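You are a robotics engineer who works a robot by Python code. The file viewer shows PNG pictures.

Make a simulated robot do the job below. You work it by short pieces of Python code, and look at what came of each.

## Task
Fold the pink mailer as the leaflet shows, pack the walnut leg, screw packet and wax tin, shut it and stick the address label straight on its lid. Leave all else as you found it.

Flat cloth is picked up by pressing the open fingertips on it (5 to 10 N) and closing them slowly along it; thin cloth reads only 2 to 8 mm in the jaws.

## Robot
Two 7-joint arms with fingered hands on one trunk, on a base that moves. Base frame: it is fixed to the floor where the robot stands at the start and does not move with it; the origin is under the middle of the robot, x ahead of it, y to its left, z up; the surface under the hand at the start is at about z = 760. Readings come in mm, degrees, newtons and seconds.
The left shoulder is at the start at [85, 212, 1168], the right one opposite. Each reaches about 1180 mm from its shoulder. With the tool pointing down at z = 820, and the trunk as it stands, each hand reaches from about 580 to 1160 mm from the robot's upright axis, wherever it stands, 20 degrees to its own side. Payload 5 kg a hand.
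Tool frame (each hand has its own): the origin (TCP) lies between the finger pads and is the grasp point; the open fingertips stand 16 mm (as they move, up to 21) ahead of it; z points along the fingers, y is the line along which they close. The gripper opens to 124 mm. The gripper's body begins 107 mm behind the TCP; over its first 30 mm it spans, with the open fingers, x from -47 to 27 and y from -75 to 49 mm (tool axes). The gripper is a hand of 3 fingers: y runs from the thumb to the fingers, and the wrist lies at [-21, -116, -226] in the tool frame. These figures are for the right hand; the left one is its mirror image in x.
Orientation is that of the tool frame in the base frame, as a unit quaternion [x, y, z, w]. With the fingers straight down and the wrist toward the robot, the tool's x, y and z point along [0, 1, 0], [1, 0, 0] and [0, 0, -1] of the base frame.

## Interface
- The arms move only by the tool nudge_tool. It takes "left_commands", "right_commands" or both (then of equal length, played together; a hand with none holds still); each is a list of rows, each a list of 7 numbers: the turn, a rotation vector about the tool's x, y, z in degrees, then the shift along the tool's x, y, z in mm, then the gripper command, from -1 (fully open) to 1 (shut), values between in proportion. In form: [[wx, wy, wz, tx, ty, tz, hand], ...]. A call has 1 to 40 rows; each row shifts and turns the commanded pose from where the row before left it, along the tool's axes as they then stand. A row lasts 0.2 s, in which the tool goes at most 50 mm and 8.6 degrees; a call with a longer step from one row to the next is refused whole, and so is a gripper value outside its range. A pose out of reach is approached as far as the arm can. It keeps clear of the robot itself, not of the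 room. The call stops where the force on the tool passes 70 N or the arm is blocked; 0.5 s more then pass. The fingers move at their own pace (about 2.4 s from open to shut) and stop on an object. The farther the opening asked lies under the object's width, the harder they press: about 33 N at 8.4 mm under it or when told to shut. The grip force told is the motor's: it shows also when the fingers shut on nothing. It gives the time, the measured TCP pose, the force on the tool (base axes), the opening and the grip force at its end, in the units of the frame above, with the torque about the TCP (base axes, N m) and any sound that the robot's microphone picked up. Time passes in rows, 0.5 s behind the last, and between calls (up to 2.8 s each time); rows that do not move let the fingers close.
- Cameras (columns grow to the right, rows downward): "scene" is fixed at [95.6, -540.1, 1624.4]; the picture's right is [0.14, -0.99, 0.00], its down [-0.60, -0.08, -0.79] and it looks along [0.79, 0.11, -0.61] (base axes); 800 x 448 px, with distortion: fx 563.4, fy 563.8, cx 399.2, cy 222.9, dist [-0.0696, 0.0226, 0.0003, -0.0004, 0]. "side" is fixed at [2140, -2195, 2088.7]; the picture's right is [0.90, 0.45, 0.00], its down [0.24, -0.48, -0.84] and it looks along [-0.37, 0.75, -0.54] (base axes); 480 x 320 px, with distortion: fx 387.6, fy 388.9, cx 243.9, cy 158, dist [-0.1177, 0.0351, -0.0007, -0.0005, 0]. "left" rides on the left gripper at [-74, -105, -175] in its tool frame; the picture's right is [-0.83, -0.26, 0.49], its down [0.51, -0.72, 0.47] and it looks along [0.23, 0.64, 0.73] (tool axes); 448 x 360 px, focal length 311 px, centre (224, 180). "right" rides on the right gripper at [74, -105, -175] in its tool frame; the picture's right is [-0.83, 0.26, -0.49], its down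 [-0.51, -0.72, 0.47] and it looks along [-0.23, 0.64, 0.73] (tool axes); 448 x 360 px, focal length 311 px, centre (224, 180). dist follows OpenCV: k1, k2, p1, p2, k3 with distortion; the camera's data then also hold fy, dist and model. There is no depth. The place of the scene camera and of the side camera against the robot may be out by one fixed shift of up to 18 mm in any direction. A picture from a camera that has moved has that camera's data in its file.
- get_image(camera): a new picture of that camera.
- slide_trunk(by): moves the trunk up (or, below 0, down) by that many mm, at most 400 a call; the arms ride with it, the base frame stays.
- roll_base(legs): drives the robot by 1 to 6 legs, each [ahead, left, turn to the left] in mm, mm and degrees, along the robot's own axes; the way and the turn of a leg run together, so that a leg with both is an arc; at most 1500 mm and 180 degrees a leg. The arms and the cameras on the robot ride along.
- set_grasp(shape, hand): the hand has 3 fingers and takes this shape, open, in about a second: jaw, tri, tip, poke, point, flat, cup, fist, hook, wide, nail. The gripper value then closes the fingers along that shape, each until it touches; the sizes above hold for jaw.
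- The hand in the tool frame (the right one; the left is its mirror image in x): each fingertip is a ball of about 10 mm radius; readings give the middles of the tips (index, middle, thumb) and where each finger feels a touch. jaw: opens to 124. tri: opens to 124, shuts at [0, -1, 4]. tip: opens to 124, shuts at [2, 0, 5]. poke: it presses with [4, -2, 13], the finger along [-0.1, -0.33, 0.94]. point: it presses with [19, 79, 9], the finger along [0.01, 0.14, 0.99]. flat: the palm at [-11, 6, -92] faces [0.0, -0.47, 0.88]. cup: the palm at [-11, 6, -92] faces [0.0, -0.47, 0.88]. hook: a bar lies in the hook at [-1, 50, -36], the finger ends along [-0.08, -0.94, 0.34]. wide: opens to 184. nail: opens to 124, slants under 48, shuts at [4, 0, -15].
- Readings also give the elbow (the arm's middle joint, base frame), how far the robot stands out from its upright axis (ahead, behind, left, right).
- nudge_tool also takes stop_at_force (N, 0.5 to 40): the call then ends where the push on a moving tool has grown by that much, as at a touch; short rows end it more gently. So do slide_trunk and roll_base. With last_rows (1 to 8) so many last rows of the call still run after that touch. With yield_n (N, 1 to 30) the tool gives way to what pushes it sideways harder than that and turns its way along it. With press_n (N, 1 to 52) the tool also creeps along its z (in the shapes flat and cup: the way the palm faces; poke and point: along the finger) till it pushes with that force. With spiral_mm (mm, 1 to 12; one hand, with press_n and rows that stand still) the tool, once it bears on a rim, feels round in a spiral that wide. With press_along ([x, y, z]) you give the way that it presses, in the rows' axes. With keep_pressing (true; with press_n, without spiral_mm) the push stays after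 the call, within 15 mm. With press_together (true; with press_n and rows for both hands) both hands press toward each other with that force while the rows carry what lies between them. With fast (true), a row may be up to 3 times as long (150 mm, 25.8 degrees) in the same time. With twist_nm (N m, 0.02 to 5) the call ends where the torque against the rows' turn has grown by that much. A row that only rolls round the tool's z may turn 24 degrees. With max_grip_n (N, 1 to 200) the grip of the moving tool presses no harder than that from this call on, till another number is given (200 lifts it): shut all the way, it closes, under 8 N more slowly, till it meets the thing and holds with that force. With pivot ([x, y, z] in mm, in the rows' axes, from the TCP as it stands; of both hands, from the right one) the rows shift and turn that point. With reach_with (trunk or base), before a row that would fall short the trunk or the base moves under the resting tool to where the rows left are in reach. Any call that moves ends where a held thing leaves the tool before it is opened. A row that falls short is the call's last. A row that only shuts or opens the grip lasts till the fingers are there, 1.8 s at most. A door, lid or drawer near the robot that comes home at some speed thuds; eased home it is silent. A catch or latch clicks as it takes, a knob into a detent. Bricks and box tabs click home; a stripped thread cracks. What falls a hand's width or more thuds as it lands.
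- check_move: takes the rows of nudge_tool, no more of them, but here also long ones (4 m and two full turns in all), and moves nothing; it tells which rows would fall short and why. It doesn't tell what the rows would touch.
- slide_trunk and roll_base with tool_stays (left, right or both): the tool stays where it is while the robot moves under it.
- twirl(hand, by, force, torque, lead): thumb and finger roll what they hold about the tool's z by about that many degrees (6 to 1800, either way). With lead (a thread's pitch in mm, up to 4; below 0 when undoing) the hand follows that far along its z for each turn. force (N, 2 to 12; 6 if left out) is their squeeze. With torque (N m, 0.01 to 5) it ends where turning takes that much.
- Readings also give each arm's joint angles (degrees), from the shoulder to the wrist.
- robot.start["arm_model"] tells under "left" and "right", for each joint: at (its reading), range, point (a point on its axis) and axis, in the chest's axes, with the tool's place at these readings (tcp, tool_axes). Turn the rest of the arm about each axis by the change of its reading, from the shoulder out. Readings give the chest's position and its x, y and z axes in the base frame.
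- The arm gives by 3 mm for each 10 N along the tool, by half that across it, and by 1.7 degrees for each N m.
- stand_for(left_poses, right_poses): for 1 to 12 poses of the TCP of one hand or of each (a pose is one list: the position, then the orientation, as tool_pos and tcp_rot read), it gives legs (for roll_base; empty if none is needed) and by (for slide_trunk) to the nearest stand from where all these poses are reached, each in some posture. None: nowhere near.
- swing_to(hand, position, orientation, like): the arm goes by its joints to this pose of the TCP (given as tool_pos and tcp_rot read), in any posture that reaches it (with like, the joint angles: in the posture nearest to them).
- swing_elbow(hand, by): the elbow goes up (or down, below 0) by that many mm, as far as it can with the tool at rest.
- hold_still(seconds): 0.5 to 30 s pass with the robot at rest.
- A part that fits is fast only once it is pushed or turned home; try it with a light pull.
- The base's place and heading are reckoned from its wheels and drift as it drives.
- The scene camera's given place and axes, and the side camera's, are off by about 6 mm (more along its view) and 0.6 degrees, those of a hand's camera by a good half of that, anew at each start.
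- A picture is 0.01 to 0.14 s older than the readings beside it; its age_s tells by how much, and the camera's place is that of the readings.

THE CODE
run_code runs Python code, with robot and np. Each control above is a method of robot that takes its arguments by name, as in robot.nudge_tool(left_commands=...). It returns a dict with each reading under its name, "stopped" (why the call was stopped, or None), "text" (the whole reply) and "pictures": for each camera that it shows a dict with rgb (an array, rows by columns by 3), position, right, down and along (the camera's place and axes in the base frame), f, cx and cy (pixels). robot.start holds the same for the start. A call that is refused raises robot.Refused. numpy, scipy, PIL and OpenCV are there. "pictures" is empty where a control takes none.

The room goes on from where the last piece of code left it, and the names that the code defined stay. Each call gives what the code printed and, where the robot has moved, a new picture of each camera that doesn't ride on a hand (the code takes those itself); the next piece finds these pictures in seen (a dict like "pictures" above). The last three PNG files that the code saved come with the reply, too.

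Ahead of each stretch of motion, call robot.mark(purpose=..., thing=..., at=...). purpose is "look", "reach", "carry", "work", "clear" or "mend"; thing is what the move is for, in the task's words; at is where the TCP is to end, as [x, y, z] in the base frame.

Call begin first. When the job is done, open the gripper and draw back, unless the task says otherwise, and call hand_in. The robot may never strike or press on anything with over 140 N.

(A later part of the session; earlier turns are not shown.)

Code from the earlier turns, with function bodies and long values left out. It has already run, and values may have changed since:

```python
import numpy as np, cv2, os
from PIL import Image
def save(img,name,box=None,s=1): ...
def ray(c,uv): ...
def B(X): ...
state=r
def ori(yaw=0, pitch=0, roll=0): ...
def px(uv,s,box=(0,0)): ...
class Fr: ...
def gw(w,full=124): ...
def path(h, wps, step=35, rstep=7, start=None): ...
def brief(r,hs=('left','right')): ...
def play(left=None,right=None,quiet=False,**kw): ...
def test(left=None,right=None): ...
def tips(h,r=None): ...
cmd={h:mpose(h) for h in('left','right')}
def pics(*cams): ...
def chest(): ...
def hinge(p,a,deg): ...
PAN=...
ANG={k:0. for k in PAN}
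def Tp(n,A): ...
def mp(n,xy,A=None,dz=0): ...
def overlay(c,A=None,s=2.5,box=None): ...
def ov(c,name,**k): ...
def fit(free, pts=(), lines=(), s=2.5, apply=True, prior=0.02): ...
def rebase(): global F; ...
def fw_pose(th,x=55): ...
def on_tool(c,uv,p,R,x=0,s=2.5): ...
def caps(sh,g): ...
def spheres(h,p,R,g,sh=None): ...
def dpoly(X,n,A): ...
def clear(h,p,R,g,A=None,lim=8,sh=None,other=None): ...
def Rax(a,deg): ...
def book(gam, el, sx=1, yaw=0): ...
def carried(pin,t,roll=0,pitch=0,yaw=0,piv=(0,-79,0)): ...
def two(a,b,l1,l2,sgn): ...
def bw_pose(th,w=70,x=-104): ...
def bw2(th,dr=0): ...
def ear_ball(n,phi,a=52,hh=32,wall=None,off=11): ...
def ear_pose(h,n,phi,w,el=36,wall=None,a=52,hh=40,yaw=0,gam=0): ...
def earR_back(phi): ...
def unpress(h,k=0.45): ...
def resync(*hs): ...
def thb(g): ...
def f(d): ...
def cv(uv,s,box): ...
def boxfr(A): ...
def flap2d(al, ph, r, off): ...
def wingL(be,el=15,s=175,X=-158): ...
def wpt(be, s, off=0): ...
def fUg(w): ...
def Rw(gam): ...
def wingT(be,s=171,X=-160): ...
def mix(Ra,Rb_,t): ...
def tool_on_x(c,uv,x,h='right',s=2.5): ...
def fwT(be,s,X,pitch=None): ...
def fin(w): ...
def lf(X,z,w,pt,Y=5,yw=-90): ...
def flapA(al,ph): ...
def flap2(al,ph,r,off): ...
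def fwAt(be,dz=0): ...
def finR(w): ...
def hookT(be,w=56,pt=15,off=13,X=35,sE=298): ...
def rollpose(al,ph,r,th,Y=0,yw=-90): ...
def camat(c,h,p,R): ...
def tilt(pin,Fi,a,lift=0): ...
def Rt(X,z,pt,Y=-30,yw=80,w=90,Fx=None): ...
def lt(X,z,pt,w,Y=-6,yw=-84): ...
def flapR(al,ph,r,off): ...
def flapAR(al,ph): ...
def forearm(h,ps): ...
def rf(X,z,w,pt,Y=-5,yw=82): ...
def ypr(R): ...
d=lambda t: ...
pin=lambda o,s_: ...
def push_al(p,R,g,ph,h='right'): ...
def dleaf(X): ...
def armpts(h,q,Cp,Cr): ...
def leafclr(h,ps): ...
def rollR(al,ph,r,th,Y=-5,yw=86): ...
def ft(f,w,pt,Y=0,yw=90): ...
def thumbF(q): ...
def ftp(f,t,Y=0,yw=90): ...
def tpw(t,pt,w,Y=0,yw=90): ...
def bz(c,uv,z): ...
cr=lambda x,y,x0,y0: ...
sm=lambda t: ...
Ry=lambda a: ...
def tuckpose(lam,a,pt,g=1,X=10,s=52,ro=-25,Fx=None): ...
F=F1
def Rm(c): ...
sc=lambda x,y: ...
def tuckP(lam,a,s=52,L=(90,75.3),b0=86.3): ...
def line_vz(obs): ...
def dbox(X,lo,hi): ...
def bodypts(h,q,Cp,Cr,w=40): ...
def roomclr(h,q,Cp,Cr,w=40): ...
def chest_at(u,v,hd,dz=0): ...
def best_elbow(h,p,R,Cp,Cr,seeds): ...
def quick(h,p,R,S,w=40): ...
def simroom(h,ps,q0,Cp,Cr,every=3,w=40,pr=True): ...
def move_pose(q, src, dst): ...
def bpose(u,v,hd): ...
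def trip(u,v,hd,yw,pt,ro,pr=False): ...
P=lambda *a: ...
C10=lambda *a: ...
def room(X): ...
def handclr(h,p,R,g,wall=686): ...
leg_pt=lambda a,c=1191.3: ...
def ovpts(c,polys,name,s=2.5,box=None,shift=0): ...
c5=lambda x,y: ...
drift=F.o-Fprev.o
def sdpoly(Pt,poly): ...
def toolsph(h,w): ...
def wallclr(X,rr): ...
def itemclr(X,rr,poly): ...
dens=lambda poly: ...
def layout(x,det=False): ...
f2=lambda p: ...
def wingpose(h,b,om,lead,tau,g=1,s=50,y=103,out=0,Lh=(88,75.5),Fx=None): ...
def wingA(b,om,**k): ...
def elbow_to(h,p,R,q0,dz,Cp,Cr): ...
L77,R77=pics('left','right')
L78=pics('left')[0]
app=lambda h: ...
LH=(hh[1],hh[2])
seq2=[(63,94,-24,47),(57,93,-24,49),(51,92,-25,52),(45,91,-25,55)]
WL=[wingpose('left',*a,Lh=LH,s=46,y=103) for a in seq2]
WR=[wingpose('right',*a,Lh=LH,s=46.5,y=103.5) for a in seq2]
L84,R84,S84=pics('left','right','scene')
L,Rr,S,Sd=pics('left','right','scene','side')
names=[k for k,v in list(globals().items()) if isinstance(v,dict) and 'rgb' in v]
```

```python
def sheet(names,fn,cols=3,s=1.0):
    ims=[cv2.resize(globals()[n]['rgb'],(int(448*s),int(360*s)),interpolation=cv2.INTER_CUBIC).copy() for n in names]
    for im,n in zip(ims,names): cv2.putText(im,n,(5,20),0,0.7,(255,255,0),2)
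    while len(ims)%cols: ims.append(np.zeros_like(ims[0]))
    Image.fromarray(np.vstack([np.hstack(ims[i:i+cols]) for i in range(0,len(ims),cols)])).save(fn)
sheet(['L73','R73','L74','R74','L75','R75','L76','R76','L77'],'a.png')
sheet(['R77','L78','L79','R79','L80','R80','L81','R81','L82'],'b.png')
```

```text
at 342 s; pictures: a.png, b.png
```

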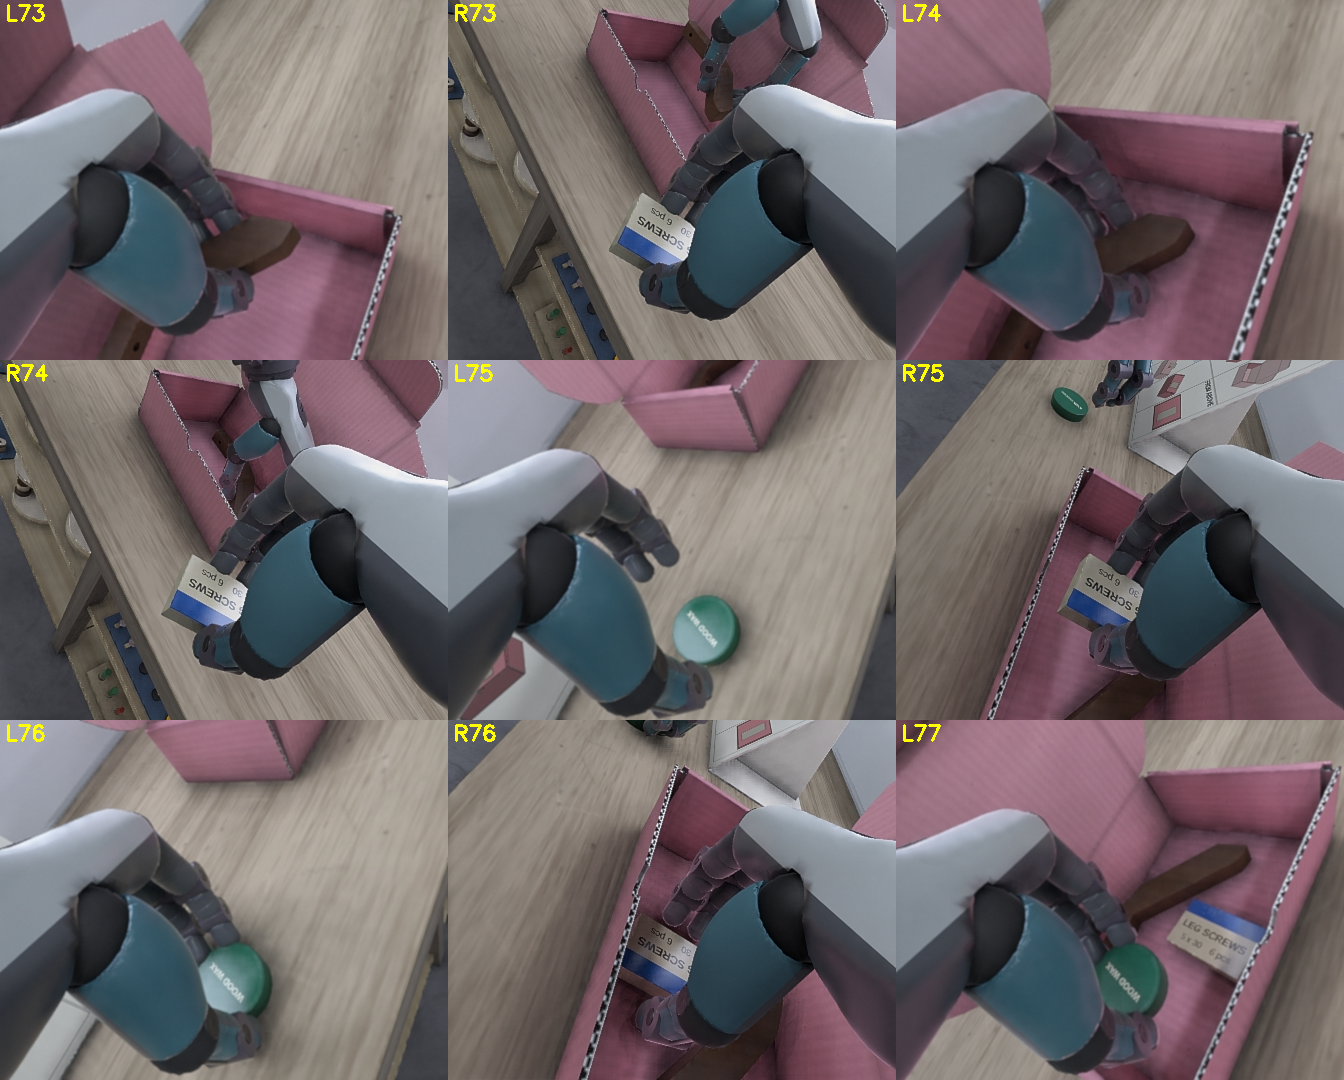

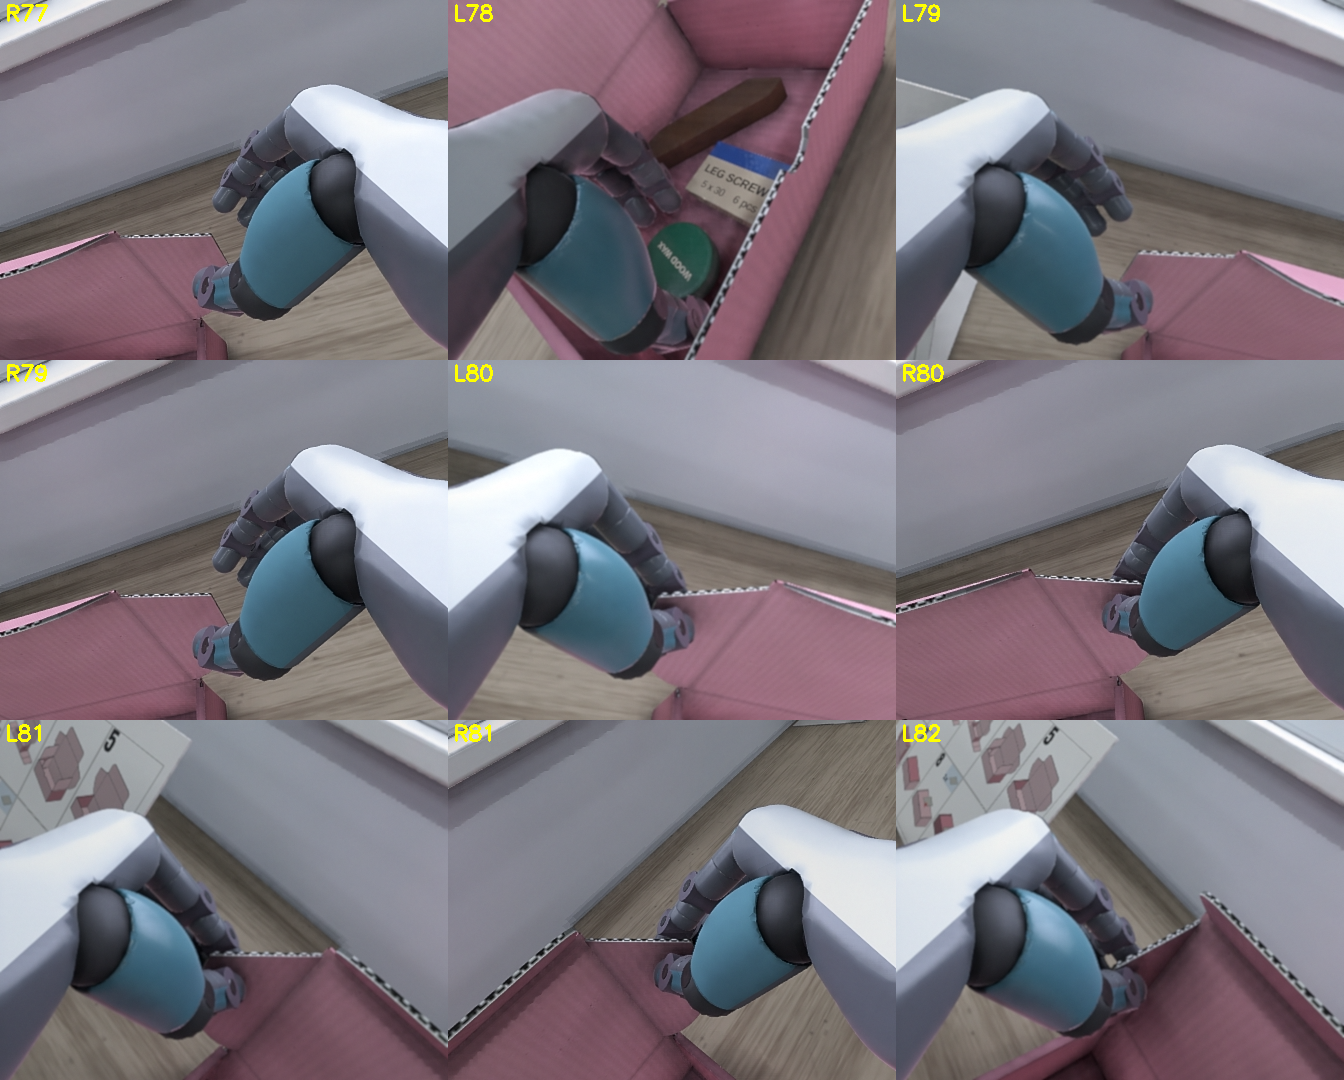

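```python
ov(L77,'a.png')
save(L77,'b.png',s=2.5)
```

```text
at 342 s; pictures: a.png, b.png
```

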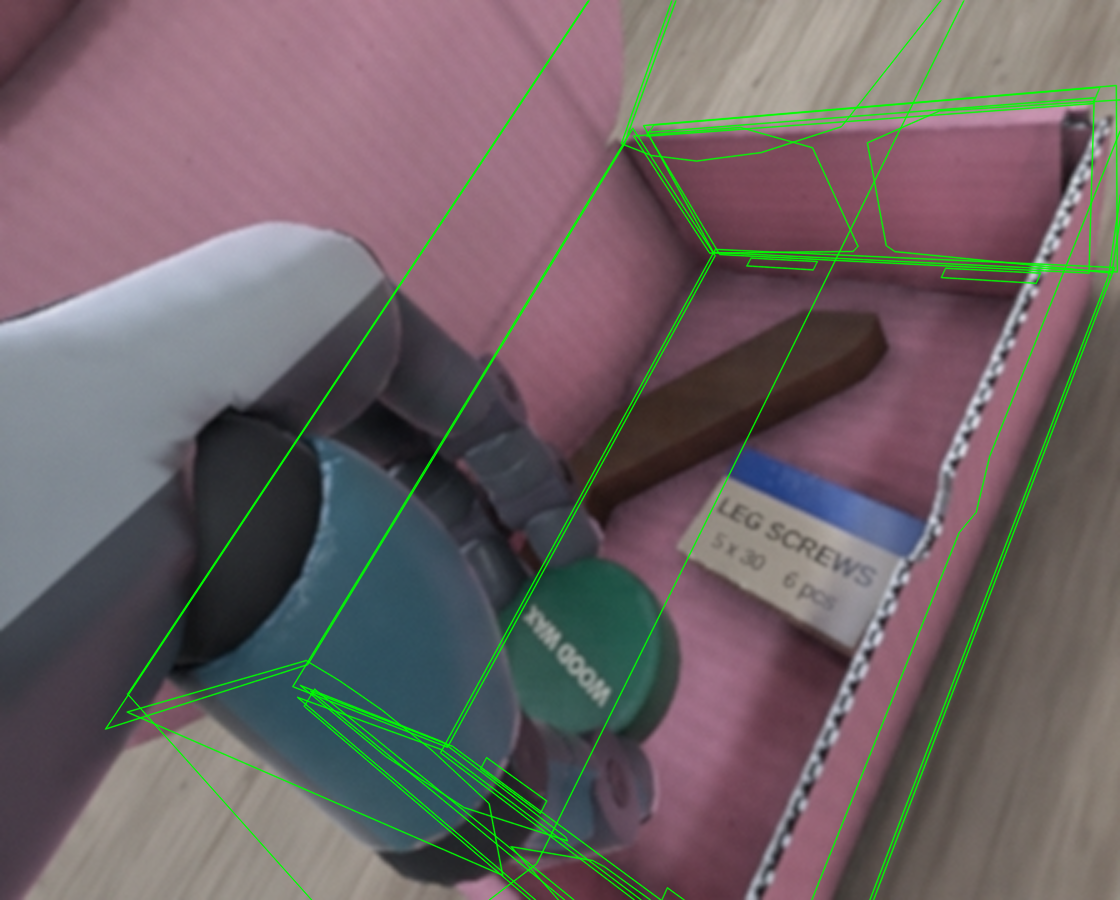

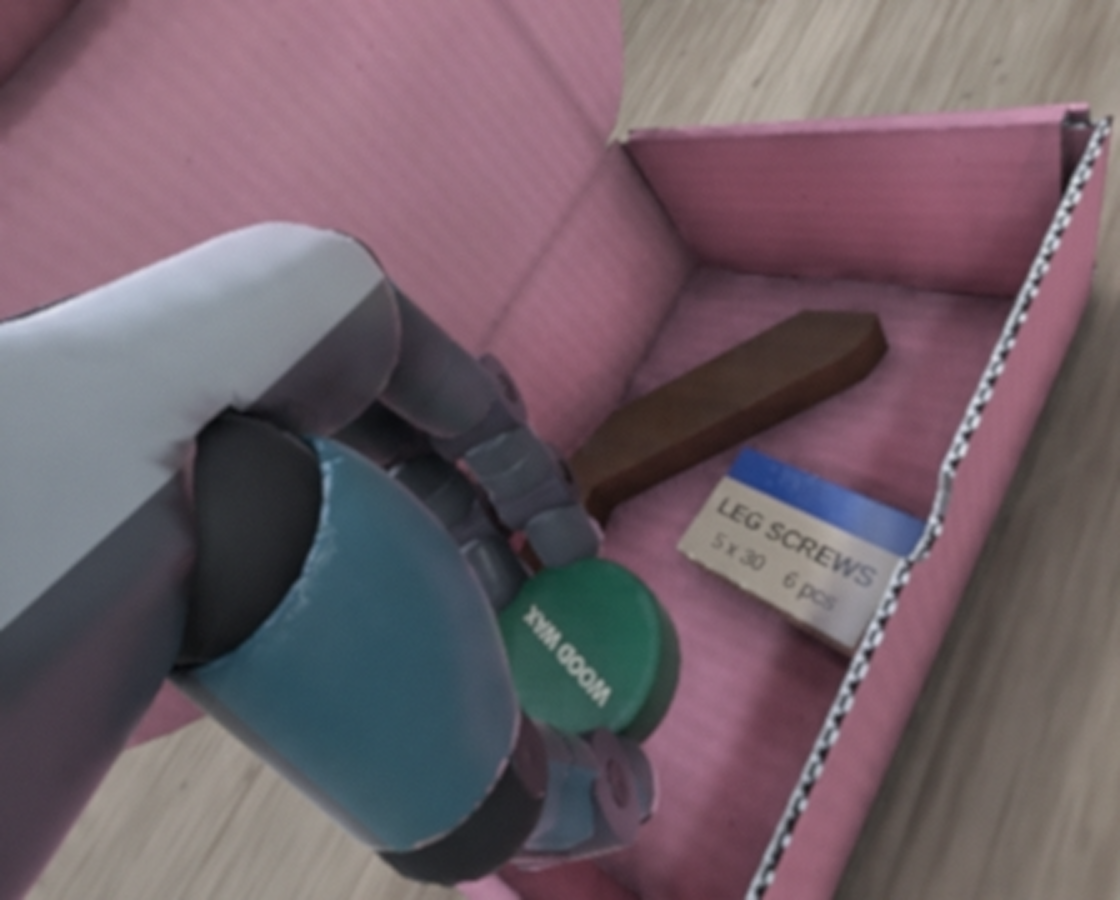

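```python
def fz(c,uvs,z,s=2.5):
    out=[]
    for uv in uvs:
        d=ray(c,px(uv,s))[0];o=c['position'];zz=F.w((0,0,z))[2]
        out.append(F.l(o+d*(zz-o[2])/d[2]))
    return np.array(out).round(1)
print('packet',fz(L77,[(745,448),(677,547),(925,520),(855,652)],20))
print('fw top',fz(L77,[(1105,122),(948,470),(910,565),(755,895)],75))
print('back floor',fz(L77,[(697,264),(640,370)],0))
print('tin',fz(L78,[((682-448)*2.5,260*2.5)],20))
def tp(b,a,sT=45,yF=109,X=15,ro=0,dT=0,dF=0,yaw=0,Lh=None,Fx=None):
    # thumb on the tuck's outer face, fingers on the lid's top; dT,dF: stand-off (+) or press (-)
    Lh=Lh or LH;Fx=Fx or F
    rb=np.radians(b);ey=np.array([-np.cos(rb),np.sin(rb)]);no=np.array([np.sin(rb),np.cos(rb)])
    T=np.array(Lh[:2])+154*ey;ra=np.radians(b-a);et=np.array([-np.cos(ra),np.sin(ra)]);nt=np.array([np.sin(ra),np.cos(ra)])
    th=T+sT*et+(11+dT)*nt;fi=np.array(Lh[:2])+yF*ey+(11+dF)*no
    return tp2(th,fi,X,ro,yaw,Fx)
def tp2(th,fi,X=15,ro=0,yaw=0,Fx=None):
    Fx=Fx or F;th=np.array(th,float);fi=np.array(fi,float)
    d=fi-th;pt=np.degrees(np.arctan2(d[1],d[0]));w=np.linalg.norm(d)-22;m=(th+fi)/2
    R=Fx.R@ori(yaw,pt)@Ry(ro)
    return (Fx.w((X,m[0],m[1]))-R@np.array([0,0,4.5]),R,gw(w))
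def show(ps):
    for p,R,g in ps: print(F.l(p).round(1),ypr(R),'w',round((1-g)*62,1))
show([tp(46,48),tp(46,70),tp(44,100),tp(40,128),tp(24,112),tp(18,108)])
print(LH)
for ro in(-30,30): print(ro,ypr(tp(46,70,ro=ro)[1]))
```

```text
packet [[ 21.4   5.2  20. ]
 [-21.2  12.   20. ]
 [ 12.2 -60.4  20. ]
 [-32.6 -56.6  20. ]]
fw top [[111.5 -81.   75. ]
 [  3.8 -78.   75. ]
 [-20.9 -78.3  75. ]
 [-97.3 -75.   75. ]]
back floor [[116.5  84.1   0. ]
 [ 55.6  83.5   0. ]]
tin [[-68.6 -14.8  20. ]]
[ 15.  -24.5 183.1] (array([ -0., -22.]), array([-0.  , -0.37, -0.93])) w 69.2
[ 15.  -25.4 174.6] (array([ -0., -11.]), array([-0.  , -0.19, -0.98])) w 64.3
[ 15.  -24.5 160.1] (array([-0.,  6.]), array([ 0.  ,  0.1 , -0.99])) w 52.7
[ 15.  -21.4 146.4] (array([-0., 24.]), array([ 0.  ,  0.41, -0.91])) w 37.2
[ 15.  -42.7 115.9] (array([-0., 32.]), array([ 0.  ,  0.53, -0.85])) w 46.6
[ 15.  -47.6 102.9] (array([ 0., 36.]), array([ 0.  ,  0.59, -0.81])) w 48.7
(np.float64(83.89282471152684), np.float64(75.85087848547487))
-30 (array([ -0., -11.]), array([ 0.5 , -0.17, -0.85]))
30 (array([ -0., -11.]), array([-0.5 , -0.17, -0.85]))
at 342 s; pictures: none, as the robot has not moved
```

```python
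A46=dict(ANG)
def wp_(h,g,out,dX=0,dz=0):
    p,R,_=wingpose(h,45,91,-25,55,Lh=LH,s=46,y=103,out=out);return (p+F.R@np.array([dX,0,dz]),R,g)
def rpath(ro,X,yaw=0):
    g=gw(26)
    w1=wp_('right',g,0,dX=3);w2=wp_('right',g,62,dX=8)
    pre=tp(46,62,X=X,ro=ro,yaw=yaw);pre=(pre[0]+F.R@np.array([8,0,42.]),pre[1],gw(70))
    mid1=(F.w((175,-100,175)),mix(w2[1],pre[1],0.3),gw(50))
    mid2=(F.w((150,-60,235)),mix(w2[1],pre[1],0.7),gw(70))
    return [w1]*2+path('right',[w2,mid1,mid2,pre],start=w1)
for ro,X in((0,30),(20,40),(35,45)):
    ps=rpath(ro,X)+[tp(46,70,X=X,ro=ro),tp(44,100,X=X,ro=ro),tp(40,125,X=X,ro=ro),tp(24,112,X=X,ro=ro),tp(18,108,X=X,ro=ro),tp2((-124,61),(-25,86),X,ro)]
    print('ro',ro,len(ps));simroom('right',ps,state['right_joint angles'],*chest(),every=3)
    for i,(p,R,g) in enumerate(ps[:-5]):
        c=clear('right',p,R,g,A46,8,other=('left',*cmd['left'],1))
        if c: print(i,c)
```

```text
ro 0 26
   0 [1727.0, 253.0, 882.0] [64, 38, -71, 119, -47, -93, 156] 0.0 elbow [2083.0, -169.0, 881.0] {}
   3 [1745.0, 194.0, 895.0] [61, 43, -72, 127, -49, -97, 155] 0.0 elbow [2112.0, -200.0, 887.0] {}
   6 [1767.0, 183.0, 920.0] [66, 53, -71, 137, -30, -89, 143] 0.0 elbow [2177.0, -209.0, 959.0] {}
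   9 [1778.0, 183.0, 947.0] [76, 61, -68, 141, -3, -81, 127] 0.0 elbow [2215.0, -207.0, 1032.0] {}
   12 [1766.0, 203.0, 977.0] [89, 59, -66, 136, 27, -79, 104] 0.0 elbow [2210.0, -164.0, 1079.0] {}
   15 [1736.0, 224.0, 994.0] [100, 51, -66, 126, 48, -86, 85] 0.0 elbow [2170.0, -94.0, 1106.0] {}
   18 [1669.0, 247.0, 985.0] [106, 38, -70, 112, 59, -94, 71] 0.0 elbow [2086.0, -11.0, 1120.0] {}
   21 [1639.0, 255.0, 922.0] [101, 37, -77, 118, 35, -88, 76] 0.0 elbow [2077.0, -15.0, 1081.0] {}
   24 [1638.0, 232.0, 865.0] [90, 39, -90, 126, -13, -87, 90] 0.0 elbow [2092.0, -59.0, 1008.0] {}
   25 [1637.0, 204.0, 840.0] [92, 39, -84, 125, 15, -87, 84] 0.0 elbow [2090.0, -49.0, 1024.0] {}
0 {'thumb/wR': 2, 'wrist/hand': -7}
1 {'thumb/wR': 2, 'wrist/hand': -7}
2 {'thumb/wR': 1, 'wrist/hand': 6}
20 {'index/lid': -2, 'middle/lid': -2, 'thumb/tuck': -10}
ro 20 26
   0 [1727.0, 253.0, 882.0] [64, 38, -71, 119, -47, -93, 156] 0.0 elbow [2083.0, -169.0, 881.0] {}
   3 [1745.0, 194.0, 895.0] [61, 43, -72, 127, -49, -97, 155] 0.0 elbow [2112.0, -200.0, 887.0] {}
   6 [1767.0, 183.0, 920.0] [65, 54, -71, 137, -31, -86, 147] 0.0 elbow [2181.0, -216.0, 960.0] {}
   9 [1778.0, 183.0, 947.0] [74, 63, -68, 141, -6, -74, 135] 0.0 elbow [2225.0, -226.0, 1038.0] {}
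   12 [1766.0, 203.0, 977.0] [87, 64, -66, 136, 25, -67, 114] 0.0 elbow [2231.0, -200.0, 1088.0] {}
   15 [1738.0, 224.0, 994.0] [97, 59, -67, 127, 51, -68, 93] 0.0 elbow [2207.0, -144.0, 1111.0] {}
   18 [1678.0, 246.0, 985.0] [103, 47, -69, 115, 65, -75, 77] 0.0 elbow [2145.0, -64.0, 1115.0] {}
   21 [1650.0, 255.0, 922.0] [95, 46, -73, 120, 39, -67, 81] 0.0 elbow [2140.0, -76.0, 1065.0] {}
   24 [1650.0, 232.0, 865.0] [75, 49, -74, 127, -16, -58, 95] 0.0 elbow [2151.0, -153.0, 971.0] {}
   25 [1649.0, 204.0, 840.0] [82, 49, -75, 127, 15, -63, 89] 0.0 elbow [2153.0, -127.0, 1003.0] {}
0 {'thumb/wR': 2, 'wrist/hand': -7}
1 {'thumb/wR': 2, 'wrist/hand': -7}
2 {'thumb/wR': 1, 'wrist/hand': 6}
20 {'index/lid': 1, 'middle/lid': -6, 'thumb/tuck': -10}
ro 35 23
   0 [1727.0, 253.0, 882.0] [64, 38, -71, 119, -47, -93, 156] 0.0 elbow [2083.0, -169.0, 881.0] {}
   3 [1745.0, 194.0, 895.0] [61, 43, -72, 127, -49, -97, 155] 0.0 elbow [2112.0, -200.0, 887.0] {}
   6 [1773.0, 181.0, 927.0] [66, 58, -70, 138, -27, -81, 149] 0.0 elbow [2199.0, -228.0, 981.0] {}
   9 [1772.0, 193.0, 961.0] [78, 67, -67, 139, 4, -64, 135] 0.0 elbow [2238.0, -233.0, 1067.0] {}
   12 [1758.0, 217.0, 997.0] [93, 66, -67, 131, 43, -54, 106] 0.0 elbow [2239.0, -203.0, 1116.0] {}
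   15 [1688.0, 244.0, 985.0] [100, 54, -70, 117, 67, -59, 83] 0.0 elbow [2185.0, -111.0, 1114.0] {}
   18 [1656.0, 255.0, 921.0] [90, 52, -70, 120, 41, -49, 84] 0.0 elbow [2173.0, -120.0, 1054.0] {}
   21 [1656.0, 232.0, 864.0] [60, 50, -57, 123, -15, -35, 97] 0.0 elbow [2161.0, -220.0, 930.0] {}
   22 [1655.0, 204.0, 839.0] [71, 53, -65, 125, 17, -44, 90] 0.0 elbow [2176.0, -185.0, 979.0] {}
0 {'thumb/wR': 2, 'wrist/hand': -7}
1 {'thumb/wR': 2, 'wrist/hand': -7}
2 {'thumb/wR': 1, 'wrist/hand': 6}
17 {'index/lid': 3, 'middle/lid': -9, 'thumb/tuck': -11}
at 342 s; pictures: none, as the robot has not moved
```

```python
RO,XX=15,25
ps=rpath(RO,XX)
test(right=ps)
robot.mark(purpose='reach',thing='mailer lid and tuck flap',at=ps[-1][0].tolist())
r=play(right=ps[:4],max_grip_n=15)
if not r.get('stopped'):
    r=play(right=ps[4:])
L85,R85,S85=pics('left','right','scene')
ov(L85,'a.png');ov(R85,'b.png');save(S85,'c.png',box=(380,30,680,230),s=4)
```

```text
check(20 rows): every row is in reach
right fingertips at the last pose, as now bent (base frame): [[1518.0, -655.0, 976.0], [1536.0, -674.0, 974.0], [1513.0, -676.0, 981.0]]
>> left_touch: [[-9.8, -2.3, 3.9], -, [1.3, -8.0, 4.4]]
>> right_touch: [-, -, [-2.4, -30.3, -13.4]]
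left pos [-112.9  -25.5  121.2] cmd [-115.   -24.6  120.1] rot err 0.7 F [ 7.2 -3.5  3.4] w 0.0 gf 14.8 q [72, 41, -81, 120, -43, -99, 162]
right pos [135.5 -84.  132.6] cmd [137.5 -83.5 133. ] rot err 0.2 F [-5.9  1.8 -0.6] w 29.1 gf 0.1 q [57, 41, -68, 127, -51, -94, 153]
>> left_touch: [[-9.8, -0.8, 4.3], [13.0, -6.8, 1.9], [1.3, -7.5, 4.1]]
left pos [-115.1  -25.2  119.7] cmd [-115.   -24.6  120.1] rot err 0.6 F [-0.6  1.1  3.1] w 0.0 gf 15.3 q [72, 41, -81, 119, -43, -99, 162]
right pos [ 33.7 -26.4 218.2] cmd [ 34.2 -25.5 219.5] rot err 0.1 F [ 0.1 -0.1 -0.4] w 67.2 gf 0.0 q [103, 39, -68, 109, 66, -85, 72]
at 347 s; pictures: scene, side, a.png, b.png, c.png
```

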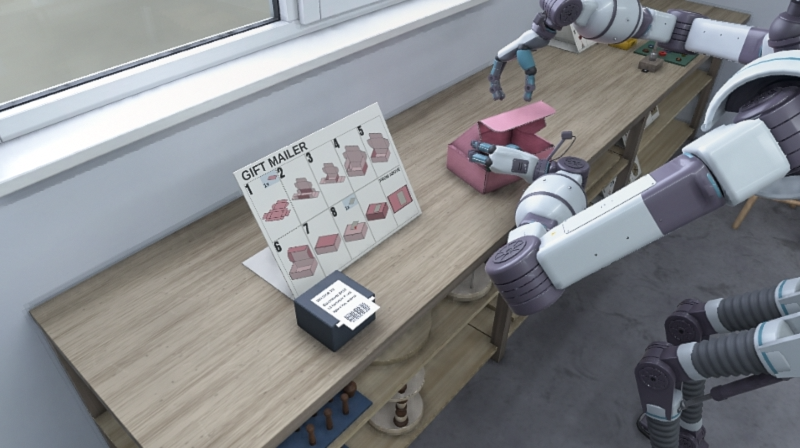

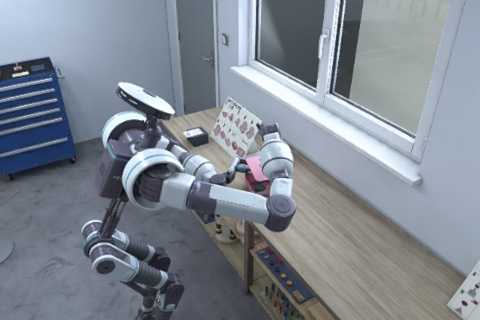

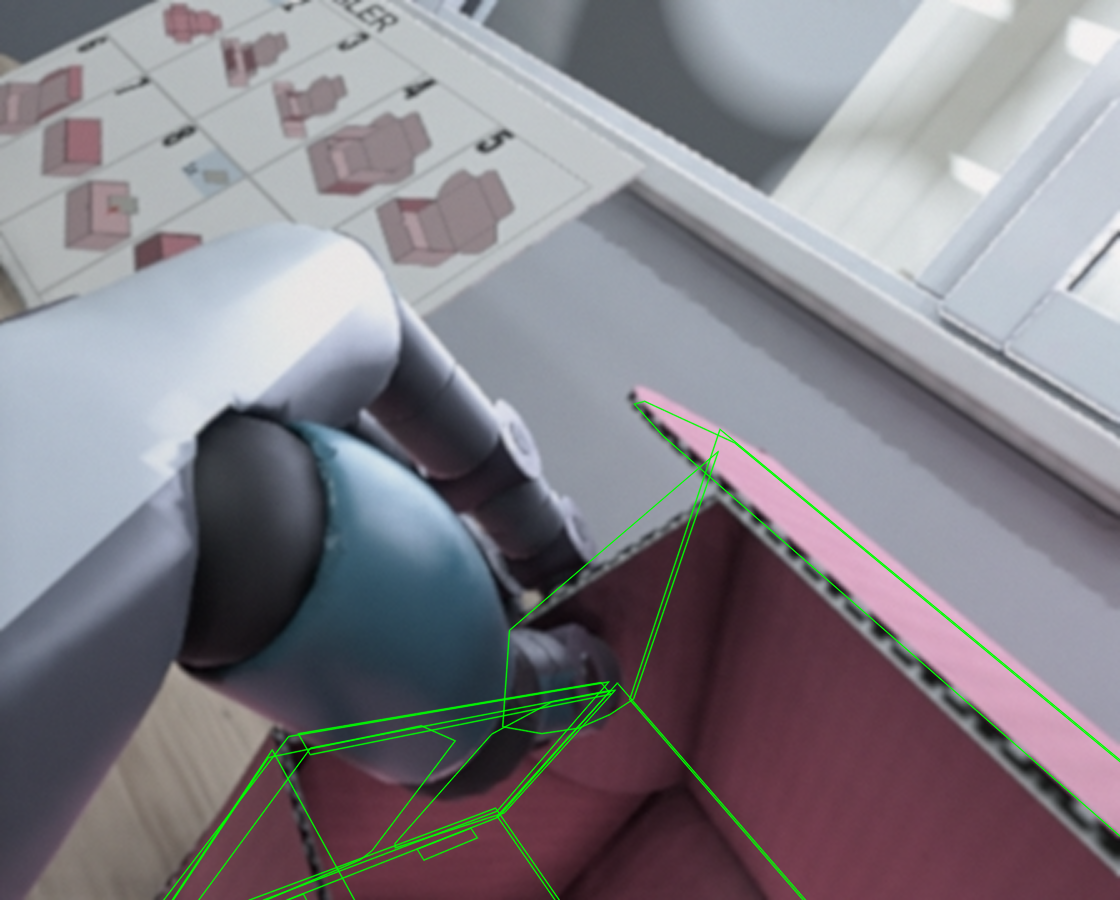

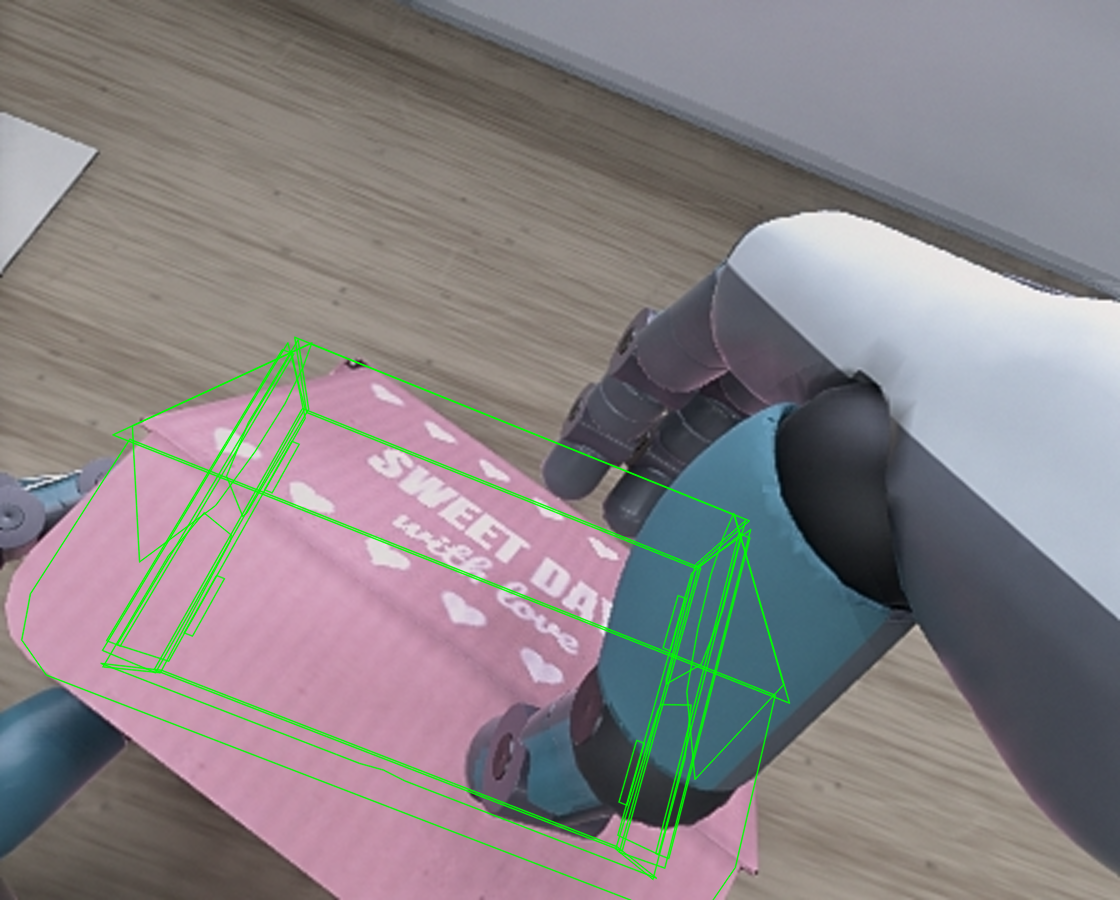

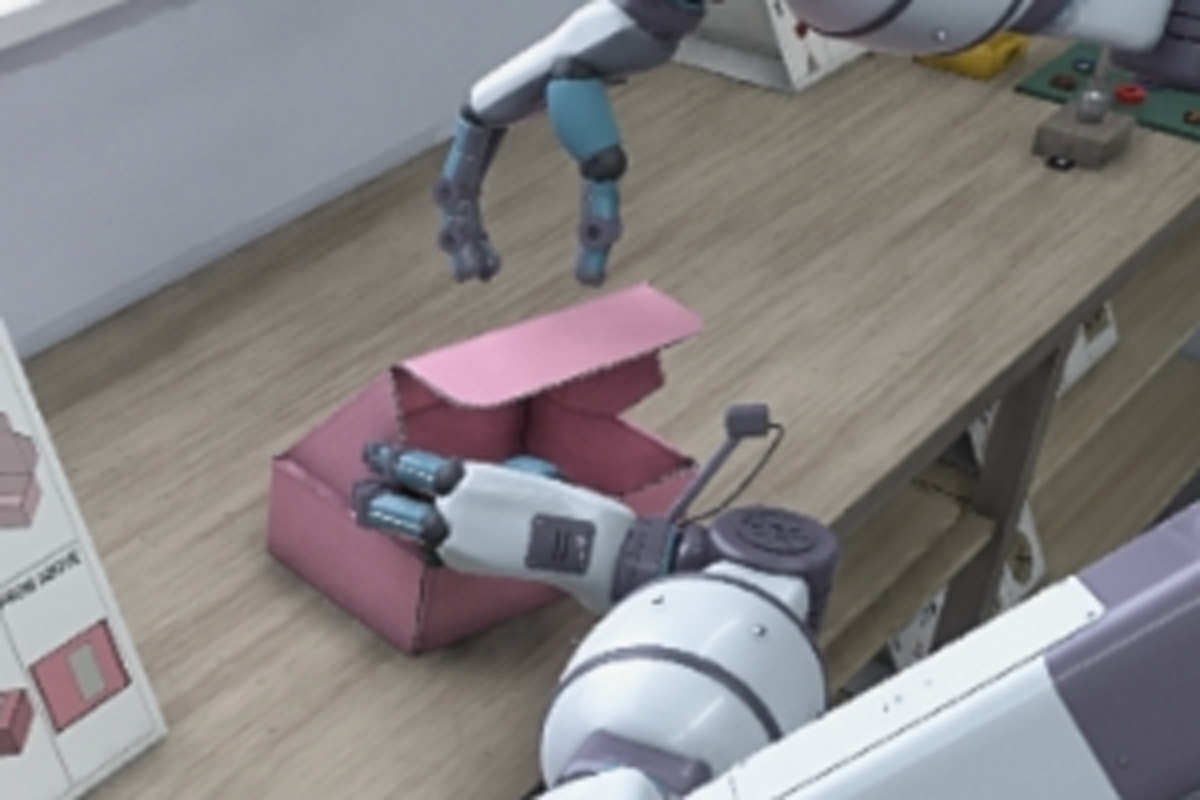

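```python
save(L85,'a.png',s=2.5);save(R85,'b.png',s=2.5)
print(drift)
```

```text
[  6.51332417 -10.51135478   0.        ]
at 347 s; pictures: a.png, b.png
```

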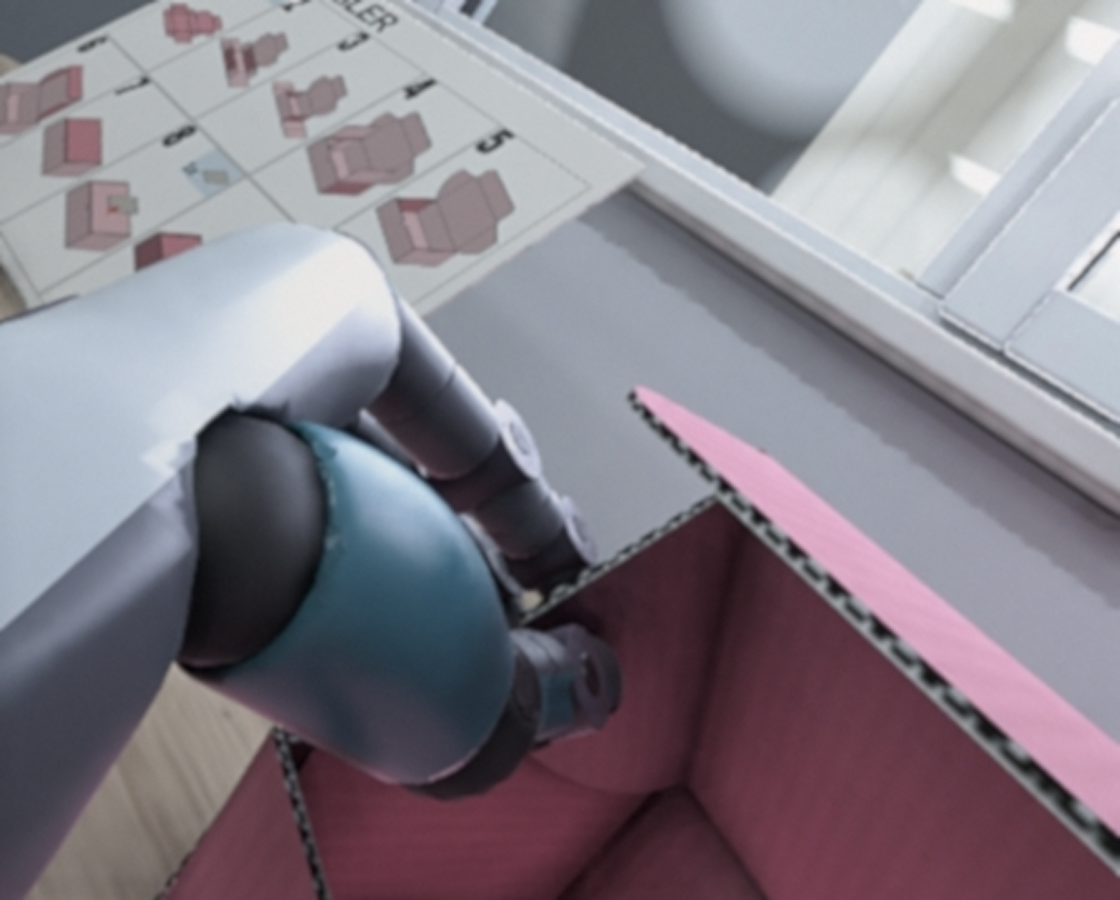

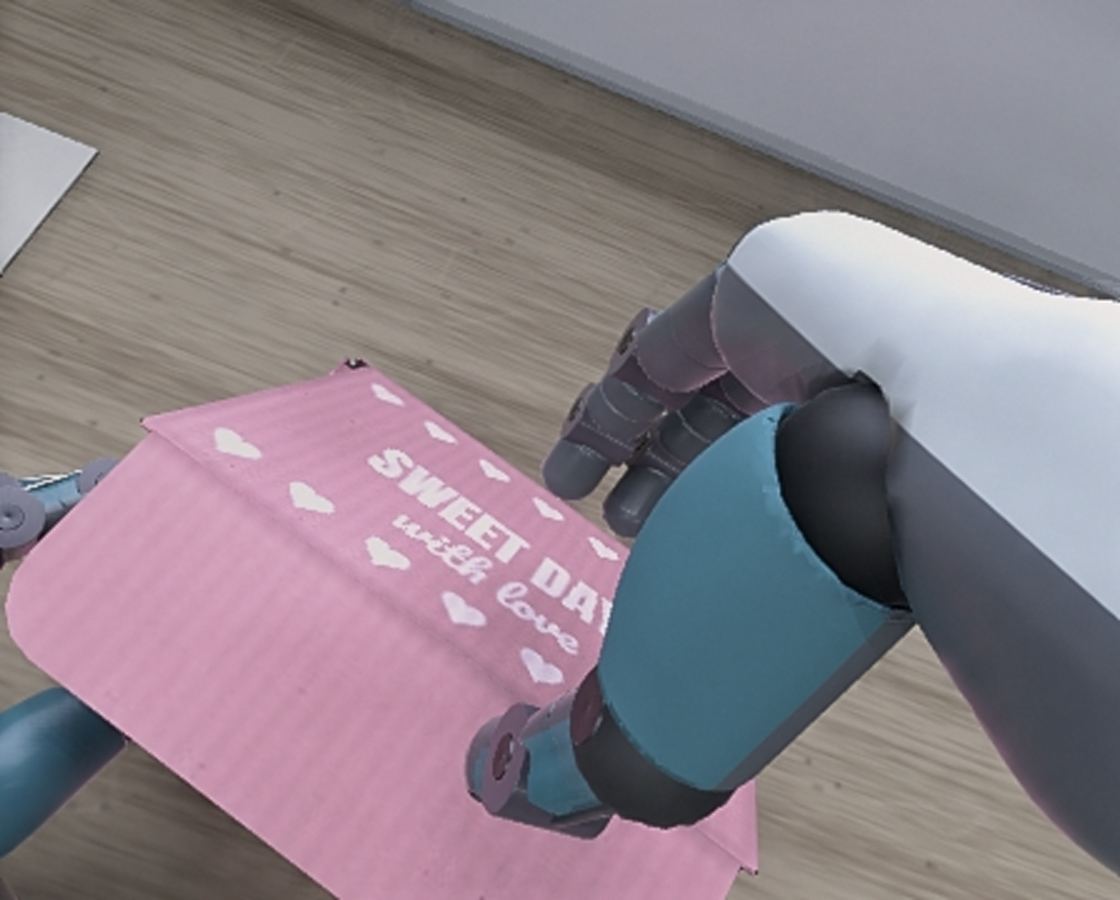

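```python
pts=[(R85,'lid',(-115,308),(141,421)),(R85,'lid',(115,308),(757,874)),(R85,'bw',(-123,156),(363,362)),
     (L85,'fw',(-123,-154),(277,735)),(L85,'lid',(-115,156),(686,785))]
lines=[(R85,'lid',(-115,156),(115,156),(628,546)),(R85,'tuck',(-94,380),(94,380),(60,685)),(R85,'tuck',(-94,380),(94,380),(333,899)),
       (L85,'tuck',(-94,380),(94,380),(750,515)),(L85,'tuck',(-94,380),(94,380),(1115,855)),(L85,'fw',(-123,-154),(123,-154),(322,895)),(L85,'lid',(-115,156),(115,156),(762,895))]
fit(['x','y','yaw','lid','tuck'],pts,lines,prior=0.01)
ov(L85,'a.png');ov(R85,'b.png')
```

```text
{'x': 9.1, 'y': -27.9, 'yaw': -14.5, 'lid': 46.4, 'tuck': 52.7} res [ 2.6  1.2  1.2  0.3 -1.9  0.1 -0.4 -7.   0.5 -6.5 -2.5 -0.2  0.2  0.3
 -0.3  1.3  4. ]
at 347 s; pictures: a.png, b.png
```

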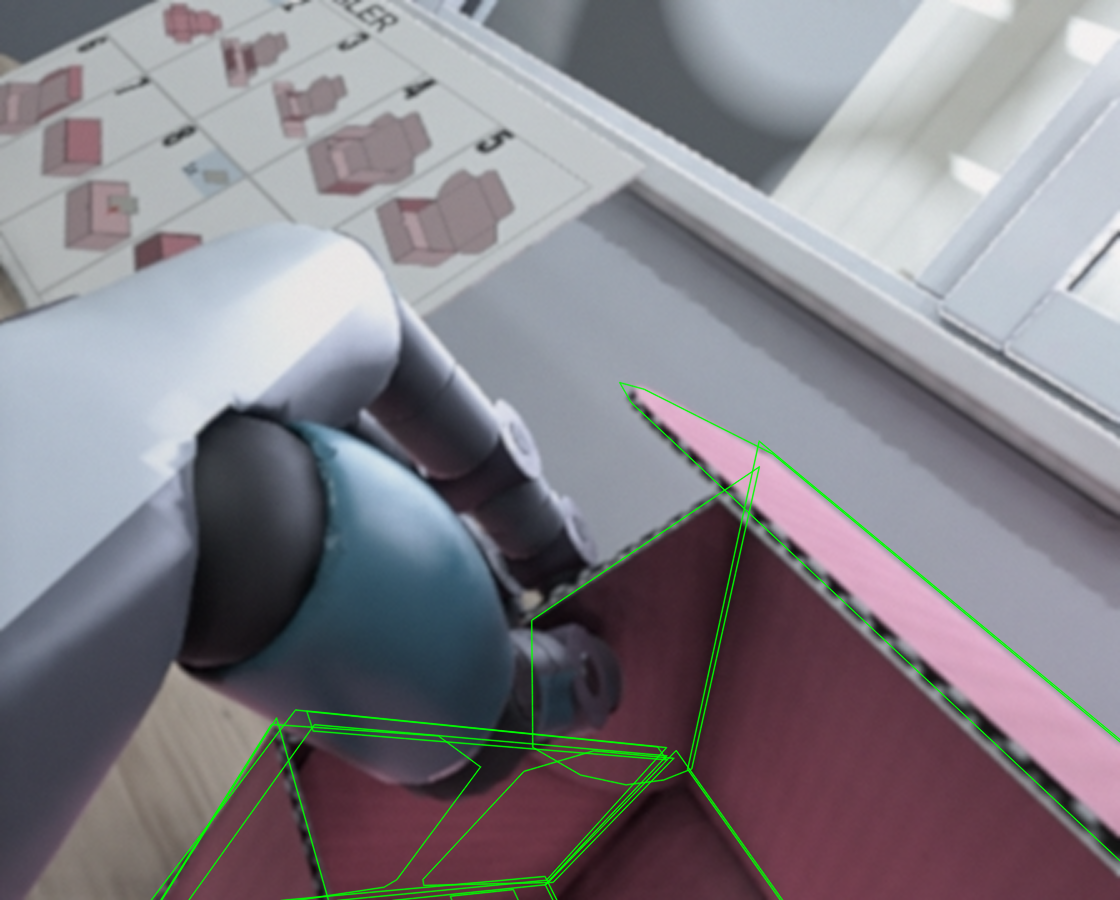

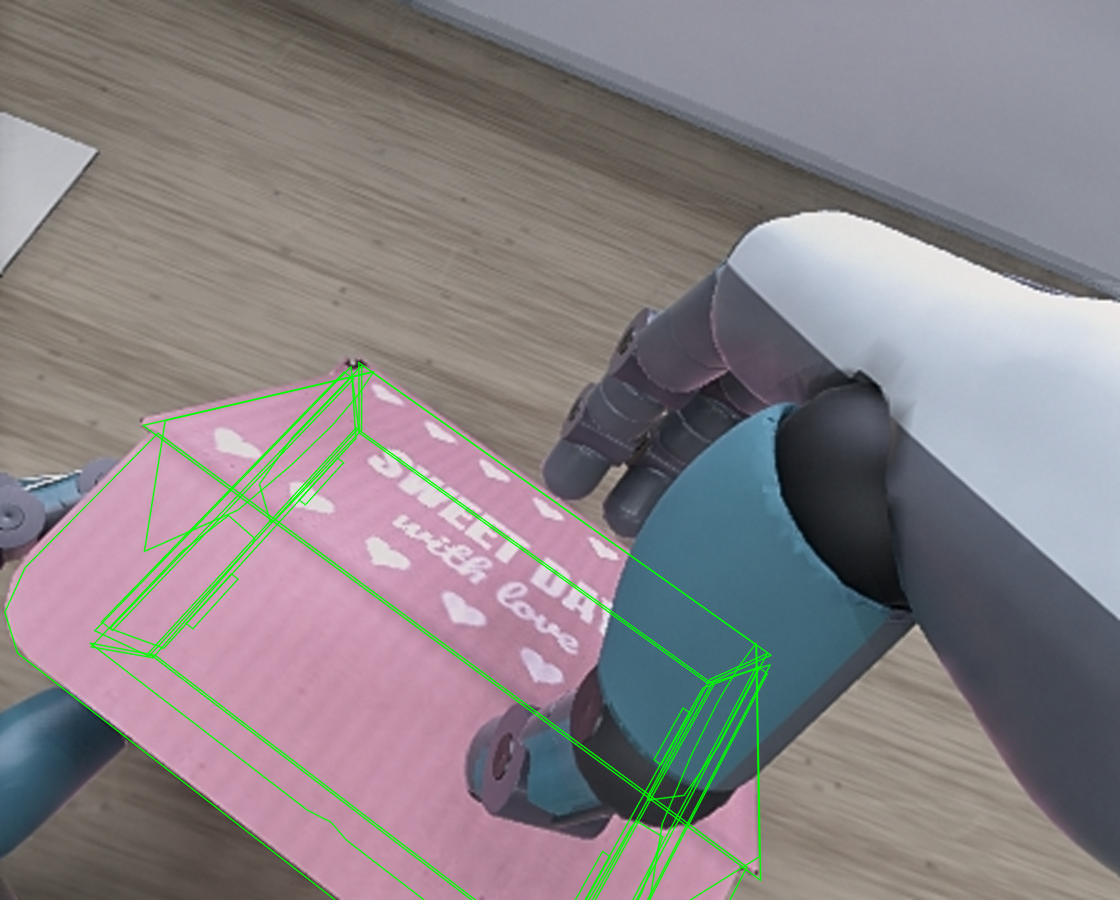

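```python
fit(['x','y','yaw','lid','tuck','rx','ry','z','bw','fw'],pts,lines,prior=0.1,apply=False)
rebase();print(B(F.o),F.ang)
brief(state)
print(tips('left').round(1))
pl,Rl=cmd['left']
print(F.R.T@Rl)
g=gw(30)
l0=(pl,Rl,g)
lps=[l0]*2+path('left',[(pl+F.R@np.array([0,-75,14.]),Rl,g),(pl+F.R@np.array([-70,-120,40.]),Rl,g)],start=l0)
A68=dict(ANG);A68['tuck']=70
rp=tp(47.5,68,X=XX,ro=RO)
for i,(p,R,g_) in enumerate(lps): print(i,F.l(p).round(),clear('left',p,R,g_,A68,12,other=('right',*rp)))
simroom('left',lps,state['left_joint angles'],*chest(),every=2)
simroom('right',[rp,tp(44,100,X=XX,ro=RO),tp(40,125,X=XX,ro=RO),tp(24,112,X=XX,ro=RO),tp(18,108,X=XX,ro=RO),tp2((-124,61),(-25,86),XX,RO)],state['right_joint angles'],*chest(),every=1)
```

```text
{'x': 11.6, 'y': -27.4, 'yaw': -14.9, 'lid': 46.2, 'tuck': 51.1, 'rx': 0.7, 'ry': -1.1, 'z': -1.8, 'bw': 85.3, 'fw': 86.5} res [ 3.2  0.8 -0.6 -0.2 -0.1  1.1 -0.2  0.  -0.1 -2.9 -2.3  0.7 -0.1 -1.4
  1.1  0.2  2.4]
[1617.71255373  252.34669755  762.        ] -48.31862674795222
left pos [-120.9  -28.5  119.7] cmd [-121.   -27.9  120.1] rot err 0.6 F [-0.8  0.9  3.1] w 0.0 gf 15.3 q [72, 41, -81, 119, -43, -99, 162]
right pos [ 23.5   7.5 218.2] cmd [ 23.7   8.5 219.5] rot err 0.1 F [ 0.1 -0.1 -0.4] w 67.2 gf 0.0 q [103, 39, -68, 109, 66, -85, 72]
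[[-123.   -21.6  127.7]
 [-126.7  -28.8  104.2]
 [-106.4  -26.2  116.4]]
[[-0.29170056 -0.95643961 -0.01157804]
 [-0.20295072  0.05005917  0.97790853]
 [-0.93473086  0.28760624 -0.20871239]]
0 [-121.  -28.  120.] {'thumb/wL': 6}
1 [-121.  -28.  120.] {'thumb/wL': 6}
2 [-121.  -53.  125.] {'thumb/wL': 7}
3 [-121.  -78.  129.] {}
4 [-121. -103.  134.] {}
5 [-144. -118.  143.] {}
6 [-168. -133.  151.] {}
7 [-191. -148.  160.] {}
   0 [1494.0, 259.0, 882.0] [72, 41, -81, 119, -42, -99, 162] 0.0 elbow [1108.0, -105.0, 921.0] {'bench': 67}
   2 [1487.0, 234.0, 887.0] [71, 42, -81, 123, -44, -101, 161] 0.0 elbow [1097.0, -115.0, 922.0] {}
   4 [1473.0, 186.0, 896.0] [69, 45, -83, 129, -46, -104, 160] 0.0 elbow [1077.0, -135.0, 924.0] {}
   6 [1420.0, 170.0, 913.0] [68, 53, -82, 134, -45, -102, 163] 0.0 elbow [1029.0, -165.0, 960.0] {}
   7 [1394.0, 162.0, 922.0] [68, 57, -82, 136, -45, -101, 164] 0.0 elbow [1006.0, -183.0, 981.0] {}
   0 [1637.0, 223.0, 940.0] [99, 39, -69, 117, 56, -89, 91] 0.0 elbow [2094.0, -28.0, 1078.0] {}
   1 [1636.0, 222.0, 922.0] [96, 40, -76, 126, 31, -89, 97] 0.0 elbow [2100.0, -40.0, 1058.0] {}
   2 [1637.0, 224.0, 909.0] [94, 40, -83, 129, 7, -90, 100] 0.0 elbow [2098.0, -49.0, 1036.0] {}
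   3 [1631.0, 204.0, 878.0] [90, 39, -90, 130, -10, -92, 103] 0.0 elbow [2091.0, -59.0, 1007.0] {}
   4 [1630.0, 199.0, 865.0] [88, 38, -92, 130, -17, -93, 104] 0.0 elbow [2088.0, -63.0, 995.0] {}
   5 [1622.0, 173.0, 840.0] [88, 39, -85, 130, 9, -91, 104] 0.0 elbow [2093.0, -63.0, 1002.0] {}
at 347 s; pictures: none, as the robot has not moved
```

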